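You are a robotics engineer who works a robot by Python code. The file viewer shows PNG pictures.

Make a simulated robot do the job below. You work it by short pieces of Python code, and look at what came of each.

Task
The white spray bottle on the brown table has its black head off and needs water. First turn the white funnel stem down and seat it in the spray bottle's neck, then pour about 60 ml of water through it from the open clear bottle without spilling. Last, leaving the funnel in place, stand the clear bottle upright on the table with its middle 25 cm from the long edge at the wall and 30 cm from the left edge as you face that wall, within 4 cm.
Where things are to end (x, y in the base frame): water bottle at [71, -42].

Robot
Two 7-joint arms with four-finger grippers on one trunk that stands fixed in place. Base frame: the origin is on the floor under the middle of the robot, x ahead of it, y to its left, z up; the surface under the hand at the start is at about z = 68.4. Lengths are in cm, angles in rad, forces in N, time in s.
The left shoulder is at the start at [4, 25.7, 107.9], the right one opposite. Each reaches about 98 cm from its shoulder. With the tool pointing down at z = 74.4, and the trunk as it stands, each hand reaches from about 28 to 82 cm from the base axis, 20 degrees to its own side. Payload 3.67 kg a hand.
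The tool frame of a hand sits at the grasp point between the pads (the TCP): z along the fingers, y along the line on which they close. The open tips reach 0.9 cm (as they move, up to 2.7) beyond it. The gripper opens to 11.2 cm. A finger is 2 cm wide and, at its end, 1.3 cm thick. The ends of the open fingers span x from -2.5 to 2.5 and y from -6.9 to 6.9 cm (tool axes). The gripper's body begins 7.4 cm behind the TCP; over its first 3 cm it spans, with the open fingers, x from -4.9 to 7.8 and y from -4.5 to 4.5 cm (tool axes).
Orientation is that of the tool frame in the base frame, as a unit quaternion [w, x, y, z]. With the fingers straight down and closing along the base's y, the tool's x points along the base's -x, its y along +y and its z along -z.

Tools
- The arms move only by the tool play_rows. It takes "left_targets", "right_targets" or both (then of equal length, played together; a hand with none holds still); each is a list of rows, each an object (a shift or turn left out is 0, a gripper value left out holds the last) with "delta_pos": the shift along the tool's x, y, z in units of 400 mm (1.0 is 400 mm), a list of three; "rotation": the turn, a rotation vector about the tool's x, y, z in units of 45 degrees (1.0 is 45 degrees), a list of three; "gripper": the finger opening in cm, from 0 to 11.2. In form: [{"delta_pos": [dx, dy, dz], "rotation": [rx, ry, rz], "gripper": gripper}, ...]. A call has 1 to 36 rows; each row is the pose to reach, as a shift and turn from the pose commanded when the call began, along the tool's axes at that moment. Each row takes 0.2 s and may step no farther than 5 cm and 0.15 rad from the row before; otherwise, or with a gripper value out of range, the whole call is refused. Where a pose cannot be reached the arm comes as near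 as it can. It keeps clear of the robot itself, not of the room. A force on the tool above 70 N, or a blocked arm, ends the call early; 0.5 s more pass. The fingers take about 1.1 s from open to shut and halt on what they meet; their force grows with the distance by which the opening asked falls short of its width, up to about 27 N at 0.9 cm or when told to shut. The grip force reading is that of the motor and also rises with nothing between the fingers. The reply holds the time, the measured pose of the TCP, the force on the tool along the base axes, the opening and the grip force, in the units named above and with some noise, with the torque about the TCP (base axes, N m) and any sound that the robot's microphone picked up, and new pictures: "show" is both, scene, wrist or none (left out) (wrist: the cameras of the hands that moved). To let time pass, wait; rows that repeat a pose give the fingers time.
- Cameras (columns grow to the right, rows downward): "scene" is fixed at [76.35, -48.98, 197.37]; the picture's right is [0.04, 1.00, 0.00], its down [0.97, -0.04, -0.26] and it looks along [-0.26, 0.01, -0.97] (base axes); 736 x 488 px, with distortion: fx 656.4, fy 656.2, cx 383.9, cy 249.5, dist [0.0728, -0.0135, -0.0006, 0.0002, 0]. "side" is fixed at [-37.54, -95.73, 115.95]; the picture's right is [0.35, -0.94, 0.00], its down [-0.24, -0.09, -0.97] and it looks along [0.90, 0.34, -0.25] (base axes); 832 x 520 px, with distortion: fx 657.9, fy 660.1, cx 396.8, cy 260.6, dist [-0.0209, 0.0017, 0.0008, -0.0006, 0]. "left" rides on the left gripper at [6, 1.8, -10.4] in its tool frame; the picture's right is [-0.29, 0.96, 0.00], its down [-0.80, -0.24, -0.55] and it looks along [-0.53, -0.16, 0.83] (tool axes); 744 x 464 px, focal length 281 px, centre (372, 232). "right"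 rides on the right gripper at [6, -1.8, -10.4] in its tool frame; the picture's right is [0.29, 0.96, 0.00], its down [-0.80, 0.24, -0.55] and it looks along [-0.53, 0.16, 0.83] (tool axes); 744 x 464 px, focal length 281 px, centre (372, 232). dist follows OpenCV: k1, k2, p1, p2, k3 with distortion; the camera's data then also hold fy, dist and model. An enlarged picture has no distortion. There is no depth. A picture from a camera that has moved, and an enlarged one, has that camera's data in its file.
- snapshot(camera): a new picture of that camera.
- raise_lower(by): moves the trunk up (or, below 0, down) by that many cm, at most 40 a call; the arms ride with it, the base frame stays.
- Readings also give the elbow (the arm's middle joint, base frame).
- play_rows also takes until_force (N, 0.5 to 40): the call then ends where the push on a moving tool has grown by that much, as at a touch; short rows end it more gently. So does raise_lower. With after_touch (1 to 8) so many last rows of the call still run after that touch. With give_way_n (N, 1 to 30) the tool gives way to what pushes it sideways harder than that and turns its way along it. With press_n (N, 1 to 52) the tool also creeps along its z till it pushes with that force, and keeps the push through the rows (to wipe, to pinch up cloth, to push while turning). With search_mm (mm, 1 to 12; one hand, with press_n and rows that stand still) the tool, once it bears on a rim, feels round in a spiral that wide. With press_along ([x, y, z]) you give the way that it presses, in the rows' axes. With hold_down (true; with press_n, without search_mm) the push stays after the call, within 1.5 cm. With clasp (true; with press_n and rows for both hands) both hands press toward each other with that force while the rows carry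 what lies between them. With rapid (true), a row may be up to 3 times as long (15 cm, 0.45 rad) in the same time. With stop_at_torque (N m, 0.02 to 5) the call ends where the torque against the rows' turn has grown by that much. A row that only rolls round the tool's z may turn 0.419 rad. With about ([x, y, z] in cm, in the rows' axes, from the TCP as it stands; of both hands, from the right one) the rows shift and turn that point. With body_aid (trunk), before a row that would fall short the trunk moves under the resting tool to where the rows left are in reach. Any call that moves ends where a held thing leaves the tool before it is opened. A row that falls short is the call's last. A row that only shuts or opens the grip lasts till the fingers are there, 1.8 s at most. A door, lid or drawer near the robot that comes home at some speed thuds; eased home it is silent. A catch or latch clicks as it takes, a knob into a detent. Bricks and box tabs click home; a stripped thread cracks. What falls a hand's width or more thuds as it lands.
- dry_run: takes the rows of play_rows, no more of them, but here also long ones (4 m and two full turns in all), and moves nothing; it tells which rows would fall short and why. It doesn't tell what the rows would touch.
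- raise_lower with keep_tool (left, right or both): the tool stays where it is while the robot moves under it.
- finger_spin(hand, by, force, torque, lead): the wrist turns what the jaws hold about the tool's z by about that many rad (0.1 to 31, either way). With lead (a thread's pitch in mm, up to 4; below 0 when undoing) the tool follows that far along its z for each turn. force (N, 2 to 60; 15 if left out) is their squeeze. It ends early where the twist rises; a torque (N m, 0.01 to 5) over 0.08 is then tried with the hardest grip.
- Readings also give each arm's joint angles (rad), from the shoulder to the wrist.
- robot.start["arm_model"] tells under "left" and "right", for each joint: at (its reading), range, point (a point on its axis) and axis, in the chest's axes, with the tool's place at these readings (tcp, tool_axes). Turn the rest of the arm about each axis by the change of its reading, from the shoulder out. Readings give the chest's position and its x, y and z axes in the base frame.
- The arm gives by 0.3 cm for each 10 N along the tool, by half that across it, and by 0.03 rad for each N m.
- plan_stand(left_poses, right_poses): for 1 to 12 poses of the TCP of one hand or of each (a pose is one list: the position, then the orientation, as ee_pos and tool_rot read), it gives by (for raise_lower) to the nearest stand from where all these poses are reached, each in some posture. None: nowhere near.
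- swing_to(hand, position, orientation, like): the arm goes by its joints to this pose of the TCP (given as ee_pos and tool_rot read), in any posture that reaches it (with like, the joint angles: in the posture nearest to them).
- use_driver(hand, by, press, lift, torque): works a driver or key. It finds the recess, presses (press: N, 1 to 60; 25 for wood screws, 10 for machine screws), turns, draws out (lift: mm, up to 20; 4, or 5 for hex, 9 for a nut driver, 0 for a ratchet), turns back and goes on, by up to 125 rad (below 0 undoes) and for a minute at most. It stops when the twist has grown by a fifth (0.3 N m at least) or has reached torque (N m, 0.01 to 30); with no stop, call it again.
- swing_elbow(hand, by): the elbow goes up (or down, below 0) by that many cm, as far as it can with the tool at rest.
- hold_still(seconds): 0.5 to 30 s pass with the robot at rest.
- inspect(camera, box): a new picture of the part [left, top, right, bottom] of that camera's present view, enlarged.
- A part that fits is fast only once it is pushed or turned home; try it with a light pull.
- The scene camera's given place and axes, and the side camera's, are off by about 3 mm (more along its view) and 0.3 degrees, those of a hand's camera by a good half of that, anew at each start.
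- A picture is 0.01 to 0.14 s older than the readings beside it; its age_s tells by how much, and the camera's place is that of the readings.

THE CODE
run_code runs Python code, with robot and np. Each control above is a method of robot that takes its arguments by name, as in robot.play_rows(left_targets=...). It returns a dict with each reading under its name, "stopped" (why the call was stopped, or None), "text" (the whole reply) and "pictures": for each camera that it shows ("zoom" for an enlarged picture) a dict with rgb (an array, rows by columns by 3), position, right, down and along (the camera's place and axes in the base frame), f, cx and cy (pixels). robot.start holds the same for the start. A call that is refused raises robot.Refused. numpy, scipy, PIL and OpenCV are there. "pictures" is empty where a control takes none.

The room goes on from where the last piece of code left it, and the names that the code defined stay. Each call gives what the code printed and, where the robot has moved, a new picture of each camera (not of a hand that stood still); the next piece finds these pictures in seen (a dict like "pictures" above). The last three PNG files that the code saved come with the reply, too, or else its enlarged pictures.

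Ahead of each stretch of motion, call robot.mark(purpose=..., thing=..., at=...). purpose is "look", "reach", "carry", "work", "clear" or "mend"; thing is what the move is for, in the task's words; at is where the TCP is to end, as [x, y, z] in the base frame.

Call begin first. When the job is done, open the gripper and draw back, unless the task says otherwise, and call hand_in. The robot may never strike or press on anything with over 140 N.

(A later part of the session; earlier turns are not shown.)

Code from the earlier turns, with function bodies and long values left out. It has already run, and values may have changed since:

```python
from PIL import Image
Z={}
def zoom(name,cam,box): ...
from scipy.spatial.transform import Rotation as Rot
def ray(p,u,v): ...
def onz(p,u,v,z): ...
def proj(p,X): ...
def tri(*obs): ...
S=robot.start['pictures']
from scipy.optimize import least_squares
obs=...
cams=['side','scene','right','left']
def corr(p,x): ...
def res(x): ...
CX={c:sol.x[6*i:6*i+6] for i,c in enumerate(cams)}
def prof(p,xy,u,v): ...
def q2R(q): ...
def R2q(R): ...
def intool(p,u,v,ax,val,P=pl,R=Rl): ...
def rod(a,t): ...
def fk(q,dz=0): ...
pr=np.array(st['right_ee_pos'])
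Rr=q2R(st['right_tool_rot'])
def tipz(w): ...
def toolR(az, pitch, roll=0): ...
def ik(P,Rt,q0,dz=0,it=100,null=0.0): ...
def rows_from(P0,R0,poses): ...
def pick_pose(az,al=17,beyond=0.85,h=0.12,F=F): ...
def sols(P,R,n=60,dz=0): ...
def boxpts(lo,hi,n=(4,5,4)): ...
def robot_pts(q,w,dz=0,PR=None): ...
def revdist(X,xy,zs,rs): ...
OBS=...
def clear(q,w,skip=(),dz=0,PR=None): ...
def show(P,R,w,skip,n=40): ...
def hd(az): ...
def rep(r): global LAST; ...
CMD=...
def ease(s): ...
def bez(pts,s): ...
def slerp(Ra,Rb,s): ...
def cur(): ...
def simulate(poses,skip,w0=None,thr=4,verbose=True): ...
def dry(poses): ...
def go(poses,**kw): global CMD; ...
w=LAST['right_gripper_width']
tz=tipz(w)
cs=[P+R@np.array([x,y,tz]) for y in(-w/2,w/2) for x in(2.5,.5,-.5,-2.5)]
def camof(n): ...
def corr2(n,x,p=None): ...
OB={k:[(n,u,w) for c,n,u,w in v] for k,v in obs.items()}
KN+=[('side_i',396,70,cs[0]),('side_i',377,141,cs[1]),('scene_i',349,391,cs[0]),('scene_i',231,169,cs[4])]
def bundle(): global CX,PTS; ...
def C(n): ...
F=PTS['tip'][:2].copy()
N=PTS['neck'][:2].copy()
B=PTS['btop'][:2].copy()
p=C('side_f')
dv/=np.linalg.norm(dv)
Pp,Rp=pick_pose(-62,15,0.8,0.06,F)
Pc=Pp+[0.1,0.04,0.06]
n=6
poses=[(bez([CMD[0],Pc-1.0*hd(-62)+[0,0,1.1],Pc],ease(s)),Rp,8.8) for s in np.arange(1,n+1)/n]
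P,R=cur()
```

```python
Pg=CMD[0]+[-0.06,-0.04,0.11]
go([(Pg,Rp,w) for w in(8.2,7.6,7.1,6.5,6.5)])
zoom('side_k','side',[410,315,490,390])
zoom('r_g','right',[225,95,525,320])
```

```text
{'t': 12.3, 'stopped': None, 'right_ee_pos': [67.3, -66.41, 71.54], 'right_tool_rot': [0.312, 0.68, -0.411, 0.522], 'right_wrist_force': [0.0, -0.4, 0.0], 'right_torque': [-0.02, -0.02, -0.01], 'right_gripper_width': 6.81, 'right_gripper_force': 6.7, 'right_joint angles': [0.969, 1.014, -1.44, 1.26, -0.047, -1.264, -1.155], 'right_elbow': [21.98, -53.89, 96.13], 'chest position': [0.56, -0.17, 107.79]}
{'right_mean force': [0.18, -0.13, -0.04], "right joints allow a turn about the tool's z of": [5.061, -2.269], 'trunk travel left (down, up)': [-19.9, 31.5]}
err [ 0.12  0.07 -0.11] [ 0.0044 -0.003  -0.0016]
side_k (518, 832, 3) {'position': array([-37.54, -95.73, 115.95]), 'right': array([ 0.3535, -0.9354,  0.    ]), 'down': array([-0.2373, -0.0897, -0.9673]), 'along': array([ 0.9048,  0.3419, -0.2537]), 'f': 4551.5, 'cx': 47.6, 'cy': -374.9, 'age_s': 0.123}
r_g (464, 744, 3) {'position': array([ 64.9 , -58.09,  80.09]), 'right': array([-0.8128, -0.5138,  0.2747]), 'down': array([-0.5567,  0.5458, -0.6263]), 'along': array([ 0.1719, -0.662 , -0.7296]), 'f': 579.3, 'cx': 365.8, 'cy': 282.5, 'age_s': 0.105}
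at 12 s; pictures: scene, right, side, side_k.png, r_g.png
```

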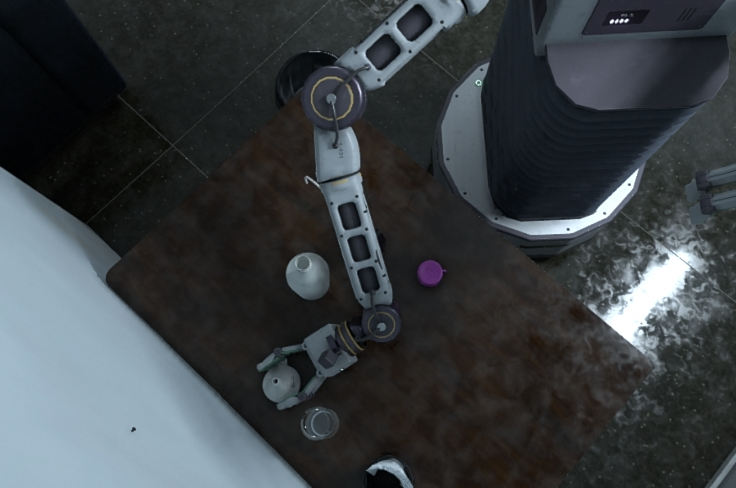

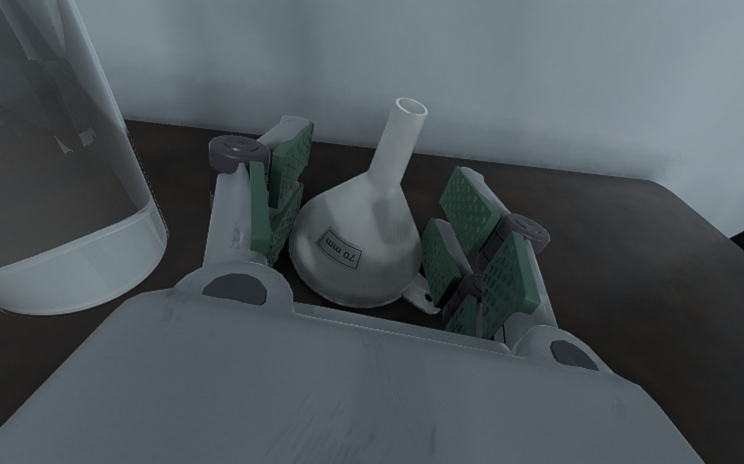

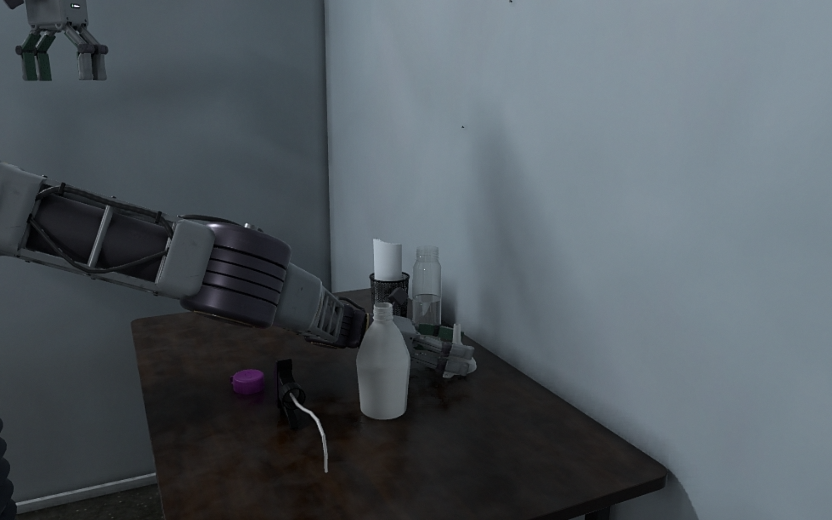

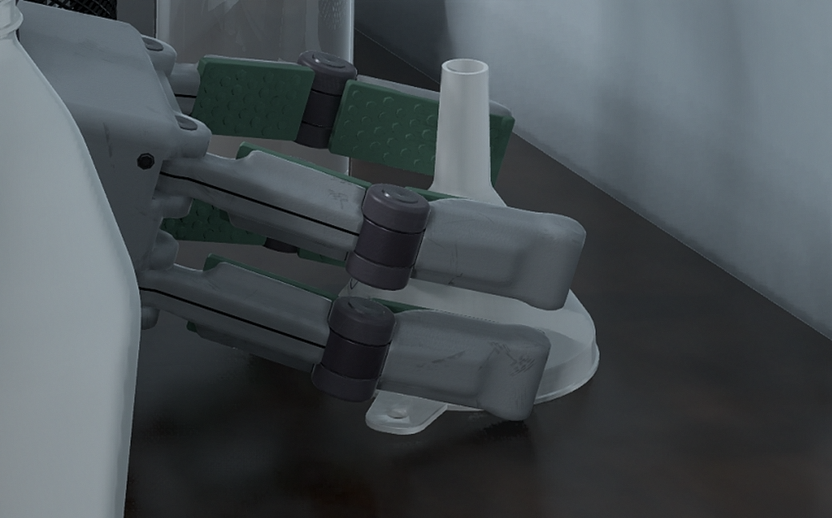

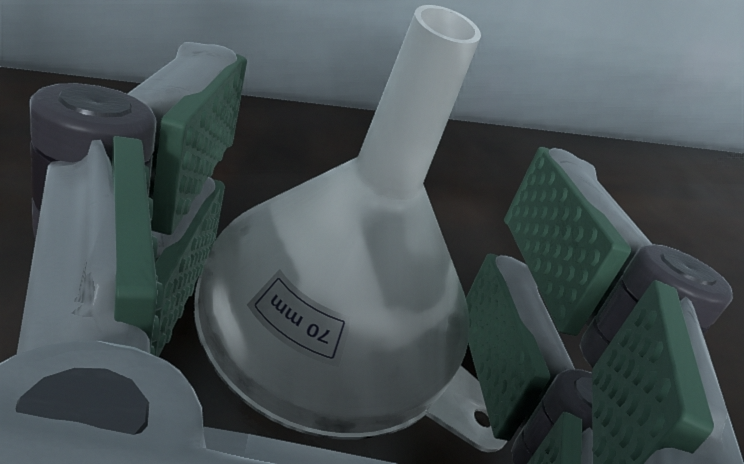

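```python
zoom('side_hd','side',[225,345,345,440])
zoom('scene_hd','scene',[330,200,410,270])
zoom('l_hd','left',[60,70,160,140])
for n in('side_hd','scene_hd','l_hd'):
    Image.fromarray((255*(Z[n]['rgb']/255.)**.5).astype(np.uint8)).save(n+'.png')
```

```text
side_hd (518, 832, 3) {'position': array([-37.54, -95.73, 115.95]), 'right': array([ 0.3535, -0.9354,  0.    ]), 'down': array([-0.2373, -0.0897, -0.9673]), 'along': array([ 0.9048,  0.3419, -0.2537]), 'f': 3589.8, 'cx': 1026.9, 'cy': -459.1, 'age_s': 0.123}
scene_hd (486, 736, 3) {'position': array([ 76.35, -48.98, 197.37]), 'right': array([0.0442, 0.999 , 0.    ]), 'down': array([ 0.9657, -0.0427, -0.2559]), 'along': array([-0.2557,  0.0113, -0.9667]), 'f': 4563.4, 'cx': 464.5, 'cy': 343.7, 'age_s': 0.125}
l_hd (464, 744, 3) {'position': array([ 44.72,  -0.18, 128.91]), 'right': array([0.2875, 0.9577, 0.0028]), 'down': array([ 0.7976, -0.241 ,  0.553 ]), 'along': array([ 0.5303, -0.1567, -0.8332]), 'f': 1862.2, 'cx': 2108.7, 'cy': 1073.8, 'age_s': 0.124}
at 12 s; pictures: side_hd.png, scene_hd.png, l_hd.png
```

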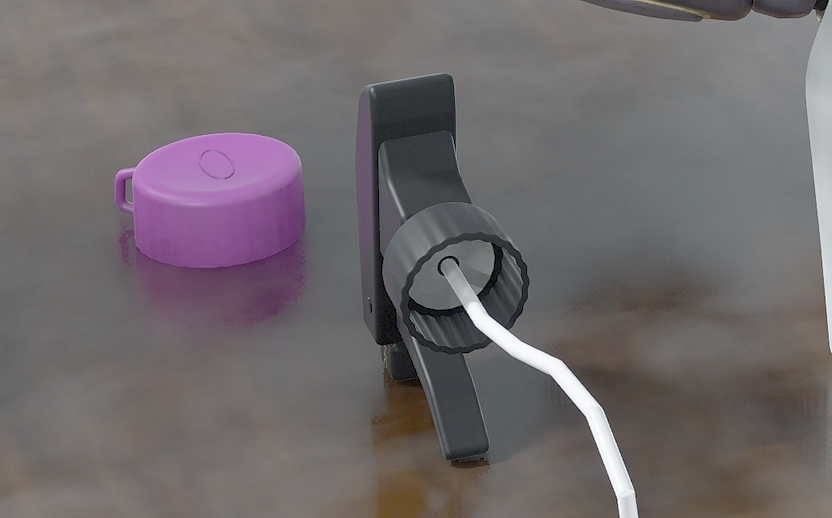

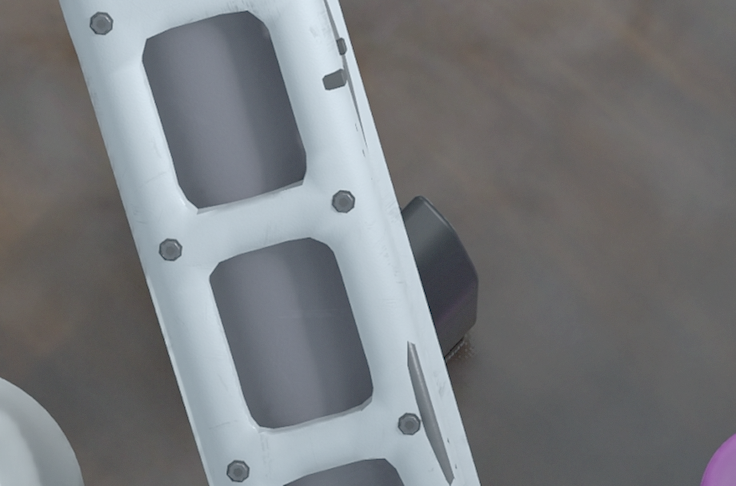

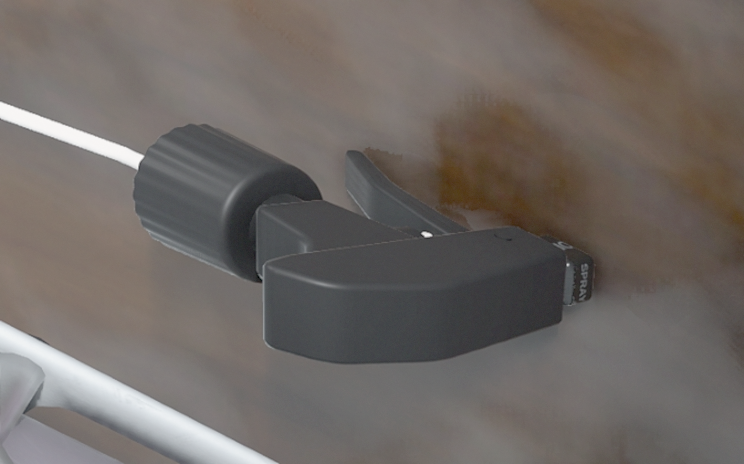

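```python
a,b=C('side_hd'),C('l_hd')
HP={'top1':tri((a,370,87),(b,268,263)),'top2':tri((a,450,75),(b,266,342)),'collar':tri((a,465,293),(b,168,182)),'trig':tri((a,448,460),(b,352,152)),'noz':tri((a,388,372),(b,592,258)),
 'tubeend':tri((corr(S['side'],CX['side']),326,472),(corr(S['scene'],CX['scene']),305,183)),'tubemid':tri((corr(S['side'],CX['side']),319,424),(corr(S['scene'],CX['scene']),318,184))}
for k,v in HP.items(): print(k,v)
```

```text
top1 (array([ 40.  , -47.49,  77.48]), [0.01, 0.01])
top2 (array([ 41.51, -49.08,  77.47]), [0.02, 0.02])
collar (array([ 37.18, -51.9 ,  73.58]), [0.12, 0.12])
trig (array([ 37.41, -50.99,  68.45]), [0.08, 0.08])
noz (array([ 41.76, -46.63,  68.09]), [0.11, 0.11])
tubeend (array([ 27.32, -61.9 ,  69.89]), [0.17, 0.17])
tubemid (array([ 29.73, -59.27,  74.79]), [0.34, 0.34])
at 12 s; pictures: none, as the robot has not moved
```

```python
def robot_pts(q,w,dz=0,PR=None):
    p,R,pts,axs=fk(q,dz)
    if PR is not None: p,R=PR
    tz=tipz(w);out={}
    fing=np.vstack([boxpts([-2.5,s*w/2,tz-4.6],[2.5,s*(w/2+1.3),tz],(3,2,4)) for s in(1,-1)]+[boxpts([-2.5,s*(w/2+.5),tz-5.8],[2.5,s*(w/2+2.1),tz-4.2],(3,2,2)) for s in(1,-1)])
    out['fing']=(fing@R.T+p,0)
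    out['body']=(np.vstack([boxpts([-2.9,-4.4,-14.3],[2.9,4.4,-7.4]),boxpts([-4.9,-2.5,-13],[-2.9,2.5,-8.3],(2,3,3))])@R.T+p,0)
    out['cam']=(np.vstack([boxpts([4.5,-4,-13.3],[8.8,.2,-9.4],(3,3,3)),boxpts([3,-2.8,-14.8],[7.5,-1,-14],(3,2,2))])@R.T+p,0)
    out['flange']=(np.array([[0,0,-15],[0,0,-18]])@R.T+p,3.3)
    out['wrist']=(np.array([pts[5]]),5.6)
    out['fore']=(np.linspace(pts[3],pts[4],5),6.0)
    out['fore2']=(np.linspace(pts[4],pts[5],10),4.5)
    return out
def segd(X,a,b):
    a,b=np.array(a,float),np.array(b,float);t=np.clip((X-a)@(b-a)/((b-a)@(b-a)),0,1);return np.linalg.norm(X-a-t[:,None]*(b-a),axis=1).min()
OBS['head']=lambda X:min(segd(X,[41.2,-47.8,76.6],[42.3,-47,69])-1.6,segd(X,[37.4,-51.7,73.6],[41,-48,74])-2,segd(X,[37.2,-51.9,73.6],[29.7,-59.3,74.8])-.3,segd(X,[29.7,-59.3,74.8],[26.5,-62,68.5])-.5)
Pg,Rg=cur()
tipw=onz(C('r_g'),448,23.5,76.24);print(tipw)
TIP=Rg.T@(tipw-Pg);AXF=Rg.T@np.array([0,0,1.]);print(TIP,AXF)
ZN=PTS['neck'][2]
for az in(-45,-35,-25,-15,-5,5,15,25):
    R=toolR(az,-15,180);P=np.r_[N,ZN-3.8]-R@TIP
    q,e=ik(P,R,[1.2,1.5,-2,2.05,-.76,-1.6,2.2])
    print(az,P.round(1),q.round(2),round(e,4),fk(q)[2][3].round(0),{k:v for k,v in clear(q,11.2,('seated',)).items() if v[0]<7})
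```

```text
[ 67.65800189 -67.12414291  76.24      ]
[ 4.74547881e+00 -4.44473057e-03 -4.56701826e-01] [ 0.9652749  -0.00475853 -0.26119289]
-45 [ 47.5 -60.5  86. ] [ 1.21  1.6  -1.98  2.07 -0.73 -1.6   2.25] 0.0 [  6. -61. 106.] {'table': (5.7, 'cam'), 'spray': (3.6, 'cam'), 'head': (-0.3, 'cam')}
-35 [ 47.5 -60.6  86. ] [ 1.21  1.68 -2.    2.07 -0.89 -1.43  2.36] 0.0 [  3. -61. 107.] {'table': (5.7, 'cam'), 'spray': (3.6, 'cam'), 'head': (1.1, 'cam')}
-25 [ 47.4 -60.8  86. ] [ 1.21  1.76 -2.02  2.05 -1.07 -1.27  2.51] 0.0 [  0. -61. 108.] {'table': (5.7, 'cam'), 'spray': (3.6, 'cam'), 'head': (2.1, 'cam')}
-15 [ 47.3 -60.9  86. ] [ 1.2   1.81 -2.01  2.   -1.28 -1.14  2.71] 0.0 [ -1. -60. 109.] {'table': (5.7, 'cam'), 'spray': (3.6, 'cam'), 'head': (1.3, 'wrist')}
-5 [ 47.3 -61.   86. ] [ 1.18  1.83 -2.    1.92 -1.52 -1.07  2.95] 0.0 [ -2. -60. 109.] {'table': (5.7, 'cam'), 'spray': (3.6, 'cam'), 'head': (0.5, 'wrist')}
5 [ 47.3 -61.2  86. ] [ 0.77  1.8  -1.65  1.82 -1.67 -1.14  2.97] 0.2085 [  1. -61. 111.] {'table': (5.8, 'cam'), 'spray': (2.6, 'fing'), 'head': (1.5, 'wrist')}
15 [ 47.3 -61.3  86. ] [ 0.17  1.8  -1.15  1.71 -1.76 -1.29  2.97] 0.3969 [  5. -61. 113.] {'table': (6.3, 'cam'), 'spray': (1.6, 'fing'), 'head': (3.7, 'wrist')}
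25 [ 47.4 -61.4  86. ] [-0.16  1.8  -0.87  1.57 -1.89 -1.4   2.97] 0.561 [  7. -60. 113.] {'table': (6.3, 'wrist'), 'spray': (0.7, 'fing'), 'head': (6.4, 'wrist')}
at 12 s; pictures: none, as the robot has not moved
```

```python
def trap(s,a=.2):
    s=np.clip(s,0,1);v=1/(1-a)
    return v*s*s/(2*a) if s<a else (1-v*(1-s)**2/(2*a) if s>1-a else v*(s-a/2))
AZP=-25
Rh=toolR(AZP,-14,180);Ph=np.r_[N,ZN+2.0]-Rh@TIP
n=34;poses=[]
P0=CMD[0]
for i in range(1,n+1):
    s=i/n;u=trap((i-5)/(n-6),.15)
    sp=1-(1-trap(s,.12))**1.5
    poses.append((bez([P0,P0+[-.5,1,16],P0+[-6,9,33],Ph+[2,1,8],Ph],sp),toolR(-62+(AZP+62)*u,15-29*u,180*u),None))
simulate(poses,('seated',),thr=8)
print([round(OBS['spray']((P+R@TIP)[None]),1) for P,R,_ in poses])
print([P.round(0).tolist() for P,R,_ in poses[::3]])
dry(poses)
```

```text
end q [ 1.05  1.87 -1.75  2.16 -0.99 -1.16  2.46] elbow [ -3. -60. 111.] {'table': (0.6, 'fing', 0), 'wall': (6.1, 'fing', 0), 'spray': (3.8, 'fore2', 0), 'clear': (2.6, 'fing', 0), 'cap': (7.0, 'wrist', 0), 'head': (2.8, 'fore2', 0)}
max step 3.04 0.1408438159168059
[np.float64(16.3), np.float64(16.2), np.float64(16.3), np.float64(16.7), np.float64(17.0), np.float64(17.2), np.float64(16.9), np.float64(16.8), np.float64(16.6), np.float64(16.5), np.float64(16.5), np.float64(16.4), np.float64(16.2), np.float64(15.9), np.float64(15.5), np.float64(15.0), np.float64(14.4), np.float64(13.6), np.float64(12.8), np.float64(11.9), np.float64(10.9), np.float64(9.8), np.float64(8.7), np.float64(7.6), np.float64(6.5), np.float64(5.5), np.float64(4.6), np.float64(3.7), np.float64(3.0), np.float64(2.5), np.float64(2.1), np.float64(2.0), np.float64(1.9), np.float64(1.9)]
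[[67.0, -66.0, 72.0], [67.0, -66.0, 78.0], [65.0, -64.0, 86.0], [62.0, -62.0, 92.0], [59.0, -61.0, 96.0], [56.0, -60.0, 98.0], [53.0, -60.0, 98.0], [51.0, -60.0, 97.0], [49.0, -60.0, 95.0], [48.0, -61.0, 93.0], [48.0, -61.0, 92.0], [47.0, -61.0, 92.0]]
every row is in reach
at 12 s; pictures: scene, side
```

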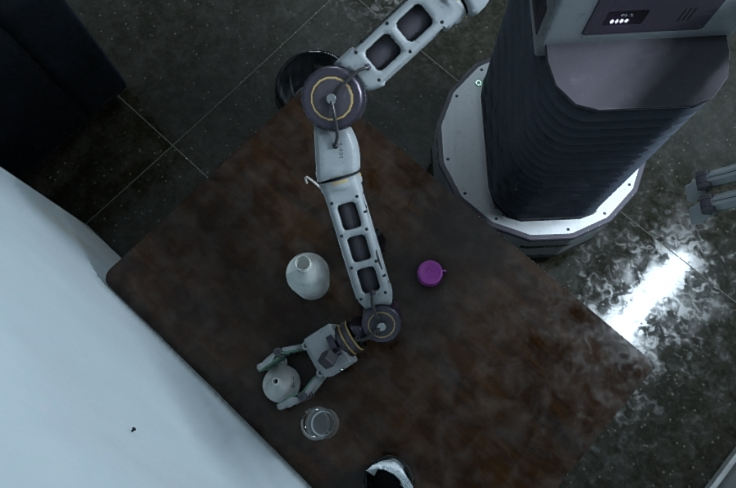

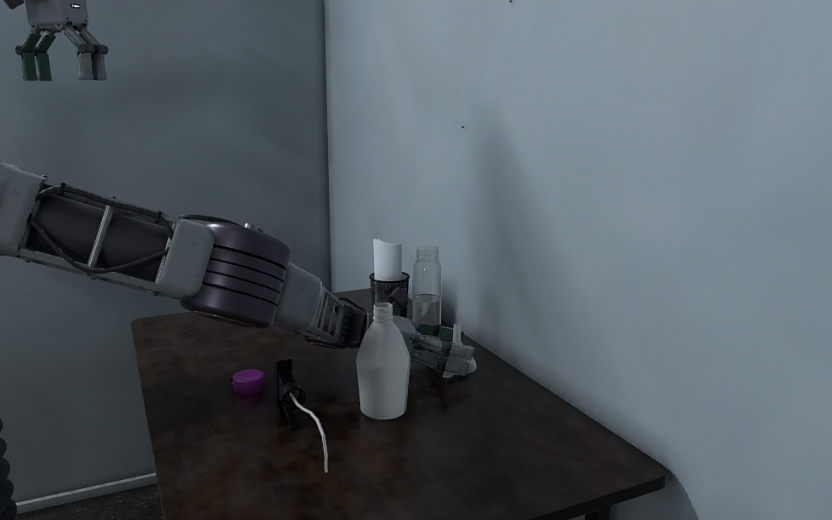

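```python
def rows_from(P0,R0,poses):
    out=[];prev=np.zeros(3)
    for t in poses:
        P,R=t[0],t[1];v=Rot.from_matrix(R0.T@R).as_rotvec();m=np.linalg.norm(v)
        if m>2:
            v2=v*(1-2*np.pi/m)
            if np.linalg.norm(v2-prev)<np.linalg.norm(v-prev): v=v2
        prev=v
        r={'delta_pos':list(map(float,R0.T@(np.array(P)-P0)/40)),'rotation':list(map(float,v/(np.pi/4)))}
        if len(t)>2 and t[2] is not None: r['gripper']=float(t[2])
        out.append(r)
    return out
robot.mark(purpose='carry',thing='white funnel',at=[47.4,-60.8,86.0])
go(poses)
zoom('side_m','side',[330,215,440,335])
zoom('r_m','right',[250,0,560,320])
zoom('scene_m','scene',[260,215,350,305])
```

```text
{'t': 19.5, 'stopped': None, 'right_ee_pos': [47.48, -60.91, 91.8], 'right_tool_rot': [0.77, 0.134, 0.6, -0.172], 'right_wrist_force': [-0.6, -0.4, -0.3], 'right_torque': [-0.02, -0.01, 0.02], 'right_gripper_width': 6.81, 'right_gripper_force': 6.6, 'right_joint angles': [1.059, 1.883, -1.747, 2.175, -0.984, -1.164, 2.452], 'right_elbow': [-3.16, -60.24, 111.03], 'chest position': [0.3, -0.21, 107.57]}
{"right joints allow a turn about the tool's z of": [0.524, -5.585], 'trunk travel left (down, up)': [-19.9, 31.5]}
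err [ 0.02 -0.12 -0.04] [-0.0011 -0.0023 -0.0032]
side_m (518, 832, 3) {'position': array([-37.54, -95.73, 115.95]), 'right': array([ 0.3535, -0.9354,  0.    ]), 'down': array([-0.2373, -0.0897, -0.9673]), 'along': array([ 0.9048,  0.3419, -0.2537]), 'f': 2849.9, 'cx': 467.1, 'cy': 197.0, 'age_s': 0.125}
r_m (464, 744, 3) {'position': array([ 38.74, -58.85,  83.58]), 'right': array([ 0.4705,  0.8373, -0.2787]), 'down': array([-0.5605,  0.5275,  0.6384]), 'along': array([ 0.6815, -0.1442,  0.7175]), 'f': 407.3, 'cx': 324.1, 'cy': 336.4, 'age_s': 0.107}
scene_m (486, 736, 3) {'position': array([ 76.35, -48.98, 197.37]), 'right': array([0.0442, 0.999 , 0.    ]), 'down': array([ 0.9657, -0.0427, -0.2559]), 'along': array([-0.2557,  0.0113, -0.9667]), 'f': 3548.0, 'cx': 793.6, 'cy': 186.3, 'age_s': 0.126}
at 20 s; pictures: scene, right, side, side_m.png, r_m.png, scene_m.png
```

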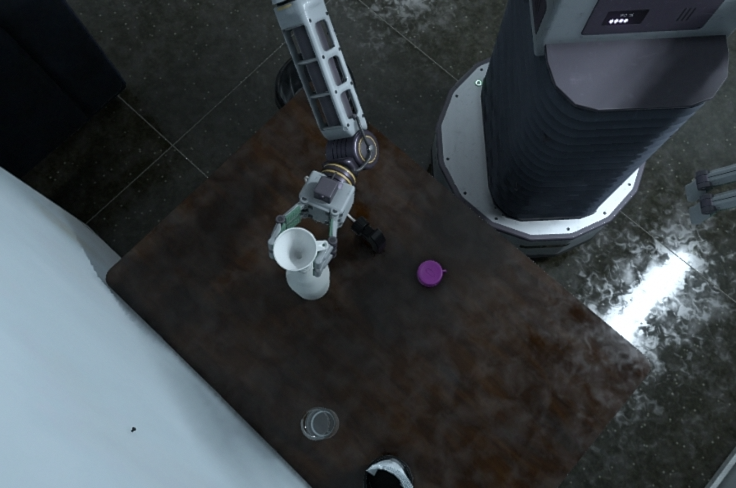

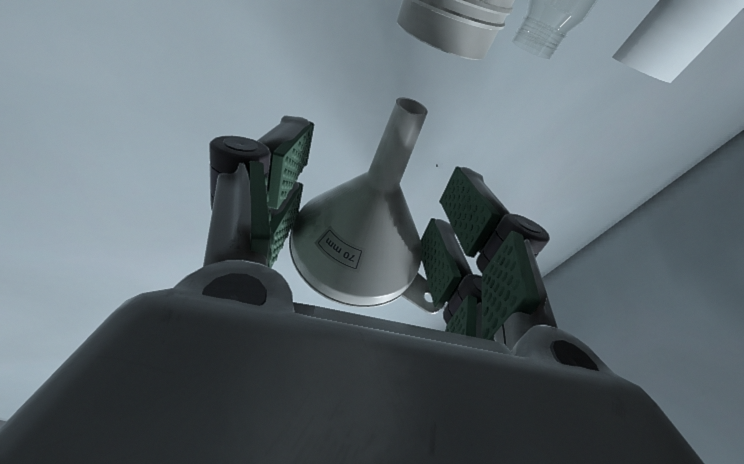

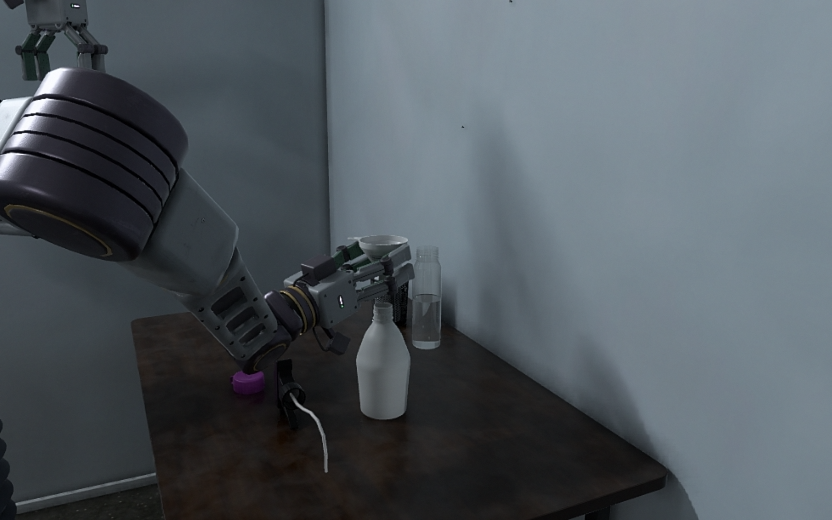

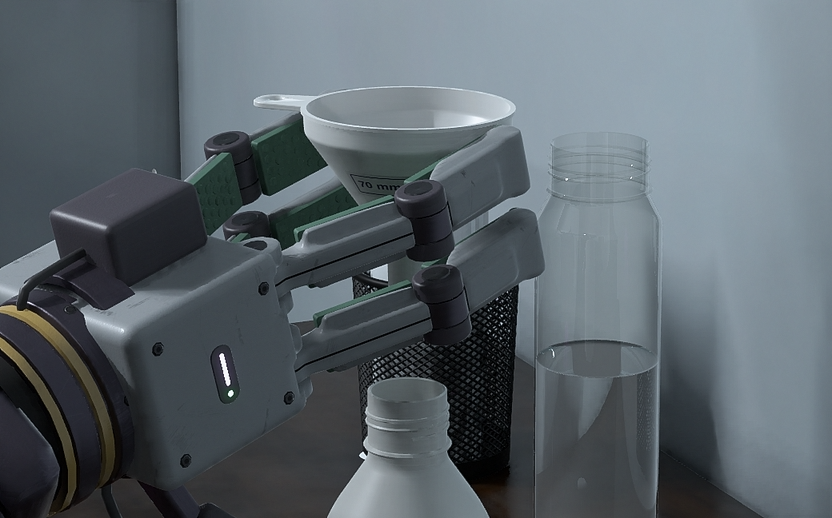

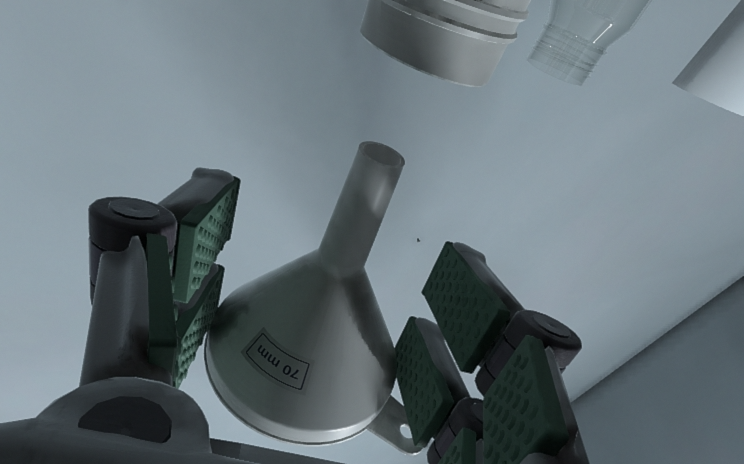

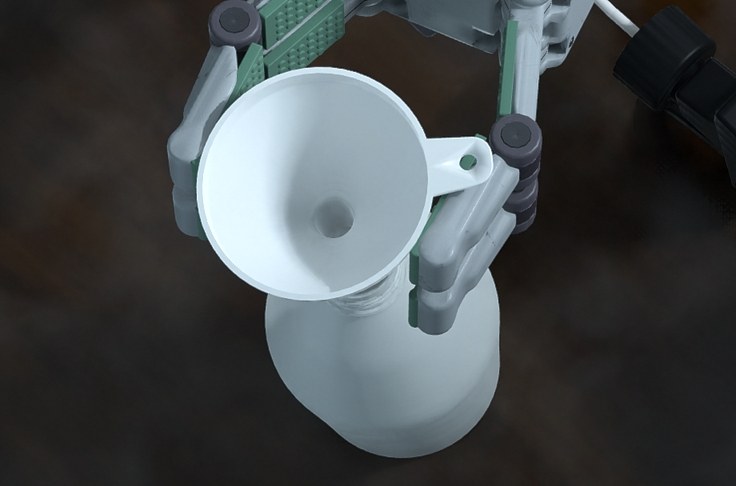

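```python
t1=tri((C('r_m'),382.5,154),(C('scene_m'),333.5,220));print('tip',t1)
rim=tri((C('side_m'),408.5,108),(C('scene_m'),315,184));print('rim',rim)
print(proj(C('r_m'),[rim[0],np.r_[N,ZN]]))
th=np.linspace(0,2*np.pi,200)
def circ(c,r,ax=(0,0,1)):
    ax=np.array(ax,float);ax/=np.linalg.norm(ax);u=np.cross(ax,[1,0,0] if abs(ax[0])<.8 else [0,1,0]);u/=np.linalg.norm(u);v=np.cross(ax,u)
    return np.array(c)+r*(np.cos(th)[:,None]*u+np.sin(th)[:,None]*v)
def overlay(n,curves,name=None,gam=.7,p=None):
    p=C(n) if p is None else p
    im=(255*(p['rgb']/255.)**gam).astype(np.uint8).copy()
    for X in curves:
        for u,v in proj(p,X)[::2]:
            if 0<=u<im.shape[1]-1 and 0<=v<im.shape[0]-1: im[int(round(v)),int(round(u))]=(255,0,0)
    Image.fromarray(im).save((name or n)+'.png')
overlay('r_m',[circ(np.r_[N,ZN],1.37),circ(rim[0],3.6),circ(np.r_[B,87.52],2.07)])
zoom('l_m','left',[0,170,110,270])
zoom('side_w','side',[215,270,420,440])
```

```text
tip (array([ 47.43, -61.3 ,  87.12]), [0.24, 0.24])
rim (array([ 48.25, -61.15,  94.96]), [0.02, 0.02])
[[306.58591208 353.93910459]
 [431.86732998  47.46372776]]
l_m (464, 744, 3) {'position': array([ 44.71,  -0.17, 128.91]), 'right': array([0.2873, 0.9578, 0.0026]), 'down': array([ 0.7976, -0.2409,  0.5531]), 'along': array([ 0.5303, -0.1568, -0.8332]), 'f': 1303.5, 'cx': 1726.1, 'cy': 287.7, 'age_s': 0.126}
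side_w (518, 832, 3) {'position': array([-37.54, -95.73, 115.95]), 'right': array([ 0.3535, -0.9354,  0.    ]), 'down': array([-0.2373, -0.0897, -0.9673]), 'along': array([ 0.9048,  0.3419, -0.2537]), 'f': 2009.0, 'cx': 658.6, 'cy': -28.7, 'age_s': 0.125}
at 20 s; pictures: r_m.png, l_m.png, side_w.png
```

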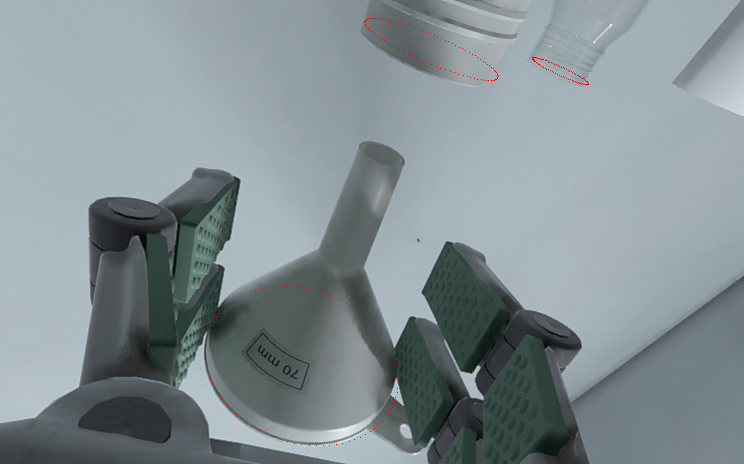

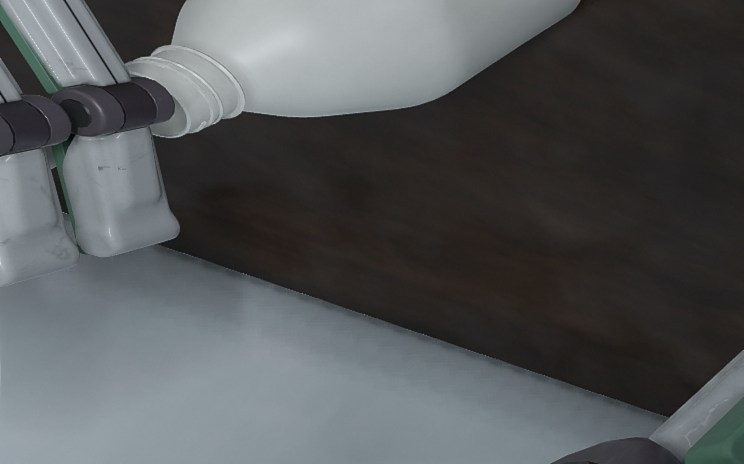

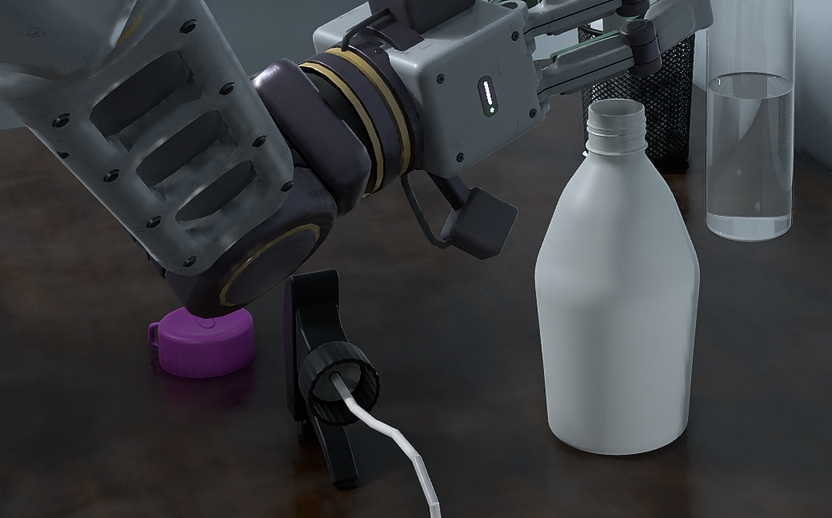

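```python
print(onz(C('scene_m'),333.5,217,90.25))
Rs=toolR(AZP,-15,180)
tipc=CMD[0]+CMD[1]@TIP+[-0.03,0.03,0]
ds=[.4,.9,1.4,1.9,2.4,2.9,3.4,3.9,4.4,4.85,5.2,5.45,5.6,5.7,5.8,5.88]
poses=[]
for d in ds:
    R=slerp(CMD[1],Rs,min(1,d/3));poses.append((tipc-[0,0,d]-R@TIP,R,None))
robot.mark(purpose='carry',thing='white funnel',at=[47.4,-60.8,86.0])
go(poses,until_force=2)
zoom('side_n','side',[330,245,440,345])
zoom('r_n','right',[250,40,560,320])
zoom('scene_n','scene',[260,215,350,305])
```

```text
[ 48.06595772 -61.16873485  90.25      ]
{'t': 23.1, 'stopped': "stopped in row 15 (right hand): the force on the tool changed by as much as was asked; the commanded pose now lies on the row's line, as far along as the tool got", 'right_ee_pos': [47.37, -60.68, 86.3], 'right_tool_rot': [0.773, 0.133, 0.597, -0.17], 'right_wrist_force': [-0.2, -1.2, 1.3], 'right_torque': [0.0, -0.05, 0.0], 'right_gripper_width': 6.81, 'right_gripper_force': 6.7, 'right_joint angles': [1.004, 1.763, -1.82, 2.072, -1.044, -1.286, 2.519], 'right_elbow': [0.43, -60.76, 108.86], 'chest position': [0.31, -0.22, 107.57]}
{"right joints allow a turn about the tool's z of": [0.524, -5.585], 'trunk travel left (down, up)': [-19.7, 31.7], 'stopped in row 15 (right hand)': "the force on the tool changed by as much as was asked; the commanded pose now lies on the row's line, as far along as the tool got"}
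err [0.01 0.05 0.36] [0.0053 0.0051 0.0014]
side_n (518, 832, 3) {'position': array([-37.54, -95.73, 115.95]), 'right': array([ 0.3535, -0.9354,  0.    ]), 'down': array([-0.2373, -0.0897, -0.9673]), 'along': array([ 0.9048,  0.3419, -0.2537]), 'f': 3421.4, 'cx': 477.2, 'cy': 80.9, 'age_s': 0.132}
r_n (464, 744, 3) {'position': array([ 38.93, -58.79,  77.87]), 'right': array([ 0.4722,  0.8372, -0.2759]), 'down': array([-0.5673,  0.5282,  0.6319]), 'along': array([ 0.6747, -0.1419,  0.7243]), 'f': 465.5, 'cx': 317.3, 'cy': 318.2, 'age_s': 0.114}
scene_n (486, 736, 3) {'position': array([ 76.35, -48.98, 197.37]), 'right': array([0.0442, 0.999 , 0.    ]), 'down': array([ 0.9657, -0.0427, -0.2559]), 'along': array([-0.2557,  0.0113, -0.9667]), 'f': 3548.0, 'cx': 793.6, 'cy': 186.3, 'age_s': 0.134}
at 23 s; pictures: scene, right, side, side_n.png, r_n.png, scene_n.png
```

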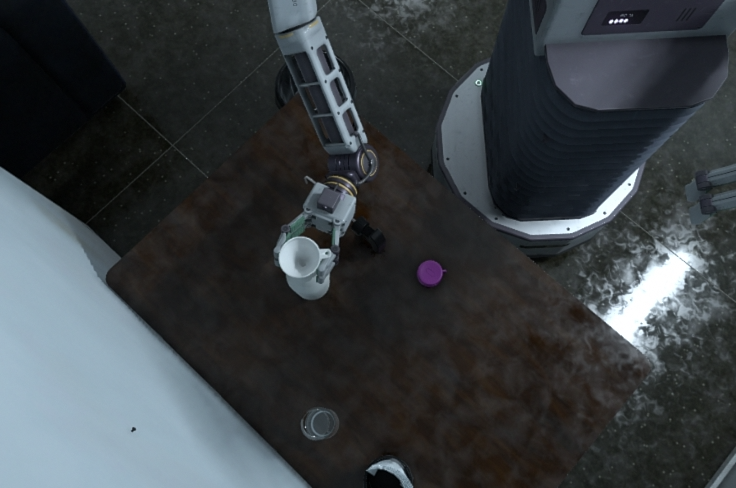

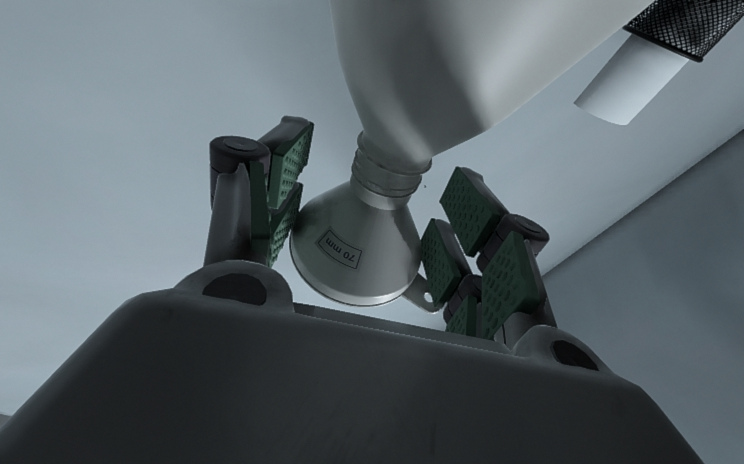

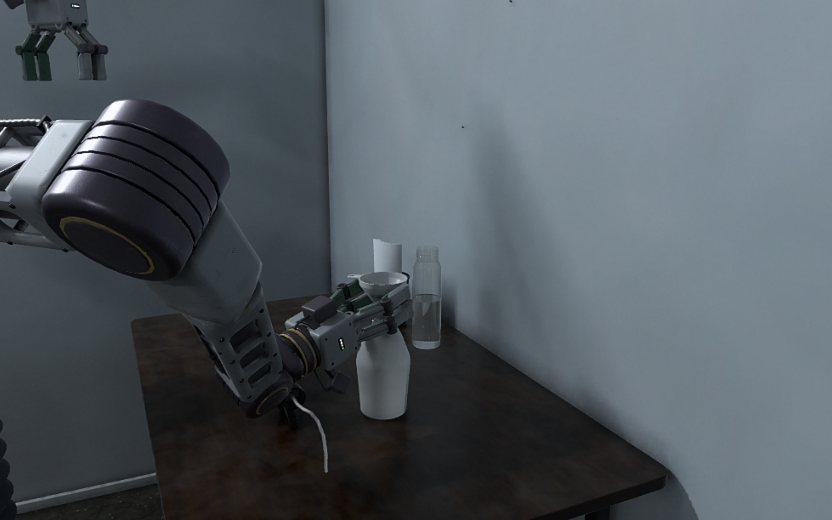

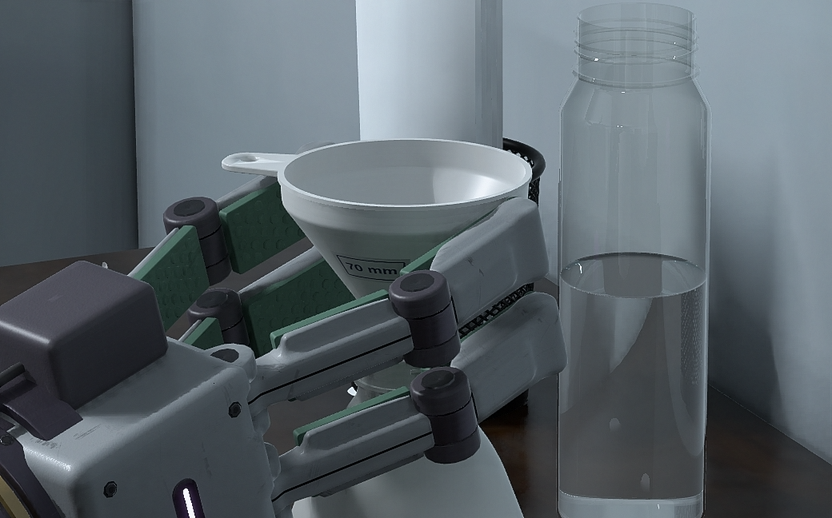

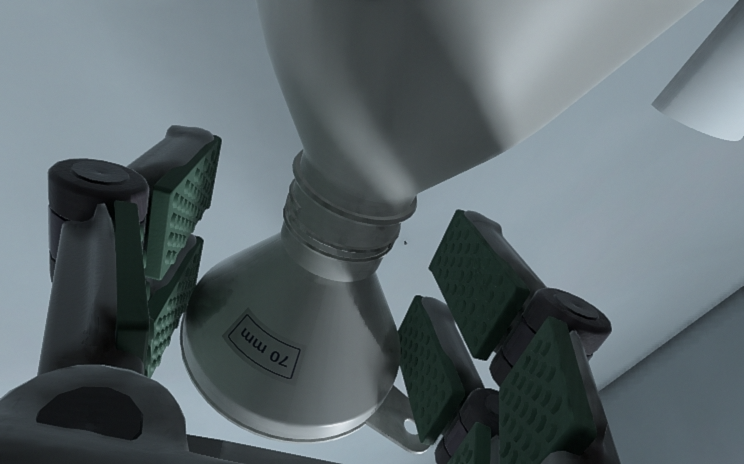

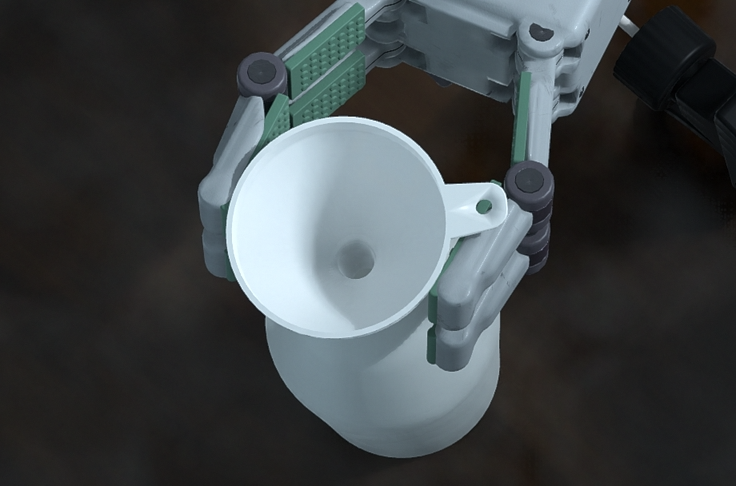

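```python
CMD=(np.array([poses[-1][0][0],poses[-1][0][1],86.3]),Rs.copy())
robot.mark(purpose='clear',thing='white funnel',at=[47.4,-60.7,86.3])
go([(CMD[0],CMD[1],w) for w in(7.2,8.2,9.7,11.2)])
zoom('side_o','side',[330,245,440,345])
zoom('scene_o','scene',[260,215,350,305])
OBS['seated']=lambda X:min(revdist(X,N,[85.2,88.6,89.5],[1.4,3.5,3.7]),segd(X,[48,-58,89.4],[47.8,-56.3,89.4])-.9)
AZB=-45;PB=10
Rb=toolR(AZB,PB);Pb=np.r_[B,78.6]
P3=Pb-7*hd(AZB)+[0,0,1.2]
n=33;poses=[];P0=CMD[0]
for i in range(1,n+1):
    s=i/n;u=trap((i-4)/(n-5),.12);sp=1-(1-trap(s,.12))**1.2
    poses.append((bez([P0,P0+[-2,1,15],P0+[-1,12,19],P3+[-8,6,14],P3],sp),toolR(AZP+(AZB-AZP)*u,-15+(PB+15)*u,180*(1-u)),11.2-2.4*np.clip((i-14)/8,0,1)))
simulate(poses,(),thr=8)
simulate(poses[6:],(),thr=8)
print([P.round(0).tolist() for P,R,_ in poses[::3]])
dry(poses)
```

```text
{'t': 24.6, 'stopped': None, 'right_ee_pos': [47.34, -60.63, 86.31], 'right_tool_rot': [0.773, 0.134, 0.595, -0.173], 'right_wrist_force': [-0.1, 0.4, 0.9], 'right_torque': [0.01, -0.01, -0.02], 'right_gripper_width': 11.19, 'right_gripper_force': 0.0, 'right_joint angles': [1.002, 1.759, -1.82, 2.07, -1.047, -1.292, 2.517], 'right_elbow': [0.7, -60.94, 109.13], 'chest position': [0.31, -0.22, 107.57]}
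{'right_mean force': [-0.06, -0.15, 0.18], "right joints allow a turn about the tool's z of": [0.524, -5.585], 'trunk travel left (down, up)': [-19.7, 31.7]}
err [-0.02  0.1   0.01] [ 0.0026  0.0024 -0.005 ]
side_o (518, 832, 3) {'position': array([-37.54, -95.73, 115.95]), 'right': array([ 0.3535, -0.9354,  0.    ]), 'down': array([-0.2373, -0.0897, -0.9673]), 'along': array([ 0.9048,  0.3419, -0.2537]), 'f': 3421.4, 'cx': 477.2, 'cy': 80.9, 'age_s': 0.108}
scene_o (486, 736, 3) {'position': array([ 76.35, -48.98, 197.37]), 'right': array([0.0442, 0.999 , 0.    ]), 'down': array([ 0.9657, -0.0427, -0.2559]), 'along': array([-0.2557,  0.0113, -0.9667]), 'f': 3548.0, 'cx': 793.6, 'cy': 186.3, 'age_s': 0.11}
end q [ 1.08  1.07 -1.51  1.57 -0.16 -1.28 -1.24] elbow [ 22. -55.  99.] {'table': (6.3, 'cam', 0), 'spray': (3.6, 'cam', 0), 'clear': (3.7, 'fing', 31), 'cup': (4.8, 'fing', 32), 'cap': (7.6, 'wrist', 32), 'head': (2.3, 'cam', 0), 'seated': (0.6, 'fing', 0)}
max step 1.95 0.1323986636758327
end q [ 1.1   1.07 -1.53  1.57 -0.16 -1.28 -1.23] elbow [ 22. -55.  99.] {'spray': (7.8, 'cam', 0), 'clear': (3.7, 'fing', 25), 'cup': (4.8, 'fing', 26), 'cap': (7.6, 'wrist', 26), 'head': (6.5, 'fore2', 26), 'seated': (3.3, 'fing', 0)}
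max step 9.75 0.1779929298296067
[[47.0, -61.0, 87.0], [47.0, -60.0, 91.0], [47.0, -58.0, 96.0], [48.0, -56.0, 98.0], [50.0, -53.0, 99.0], [53.0, -52.0, 98.0], [57.0, -51.0, 96.0], [61.0, -51.0, 92.0], [65.0, -51.0, 88.0], [68.0, -53.0, 83.0], [70.0, -54.0, 80.0]]
every row is in reach
at 25 s; pictures: scene, right, side, side_o.png, scene_o.png
```

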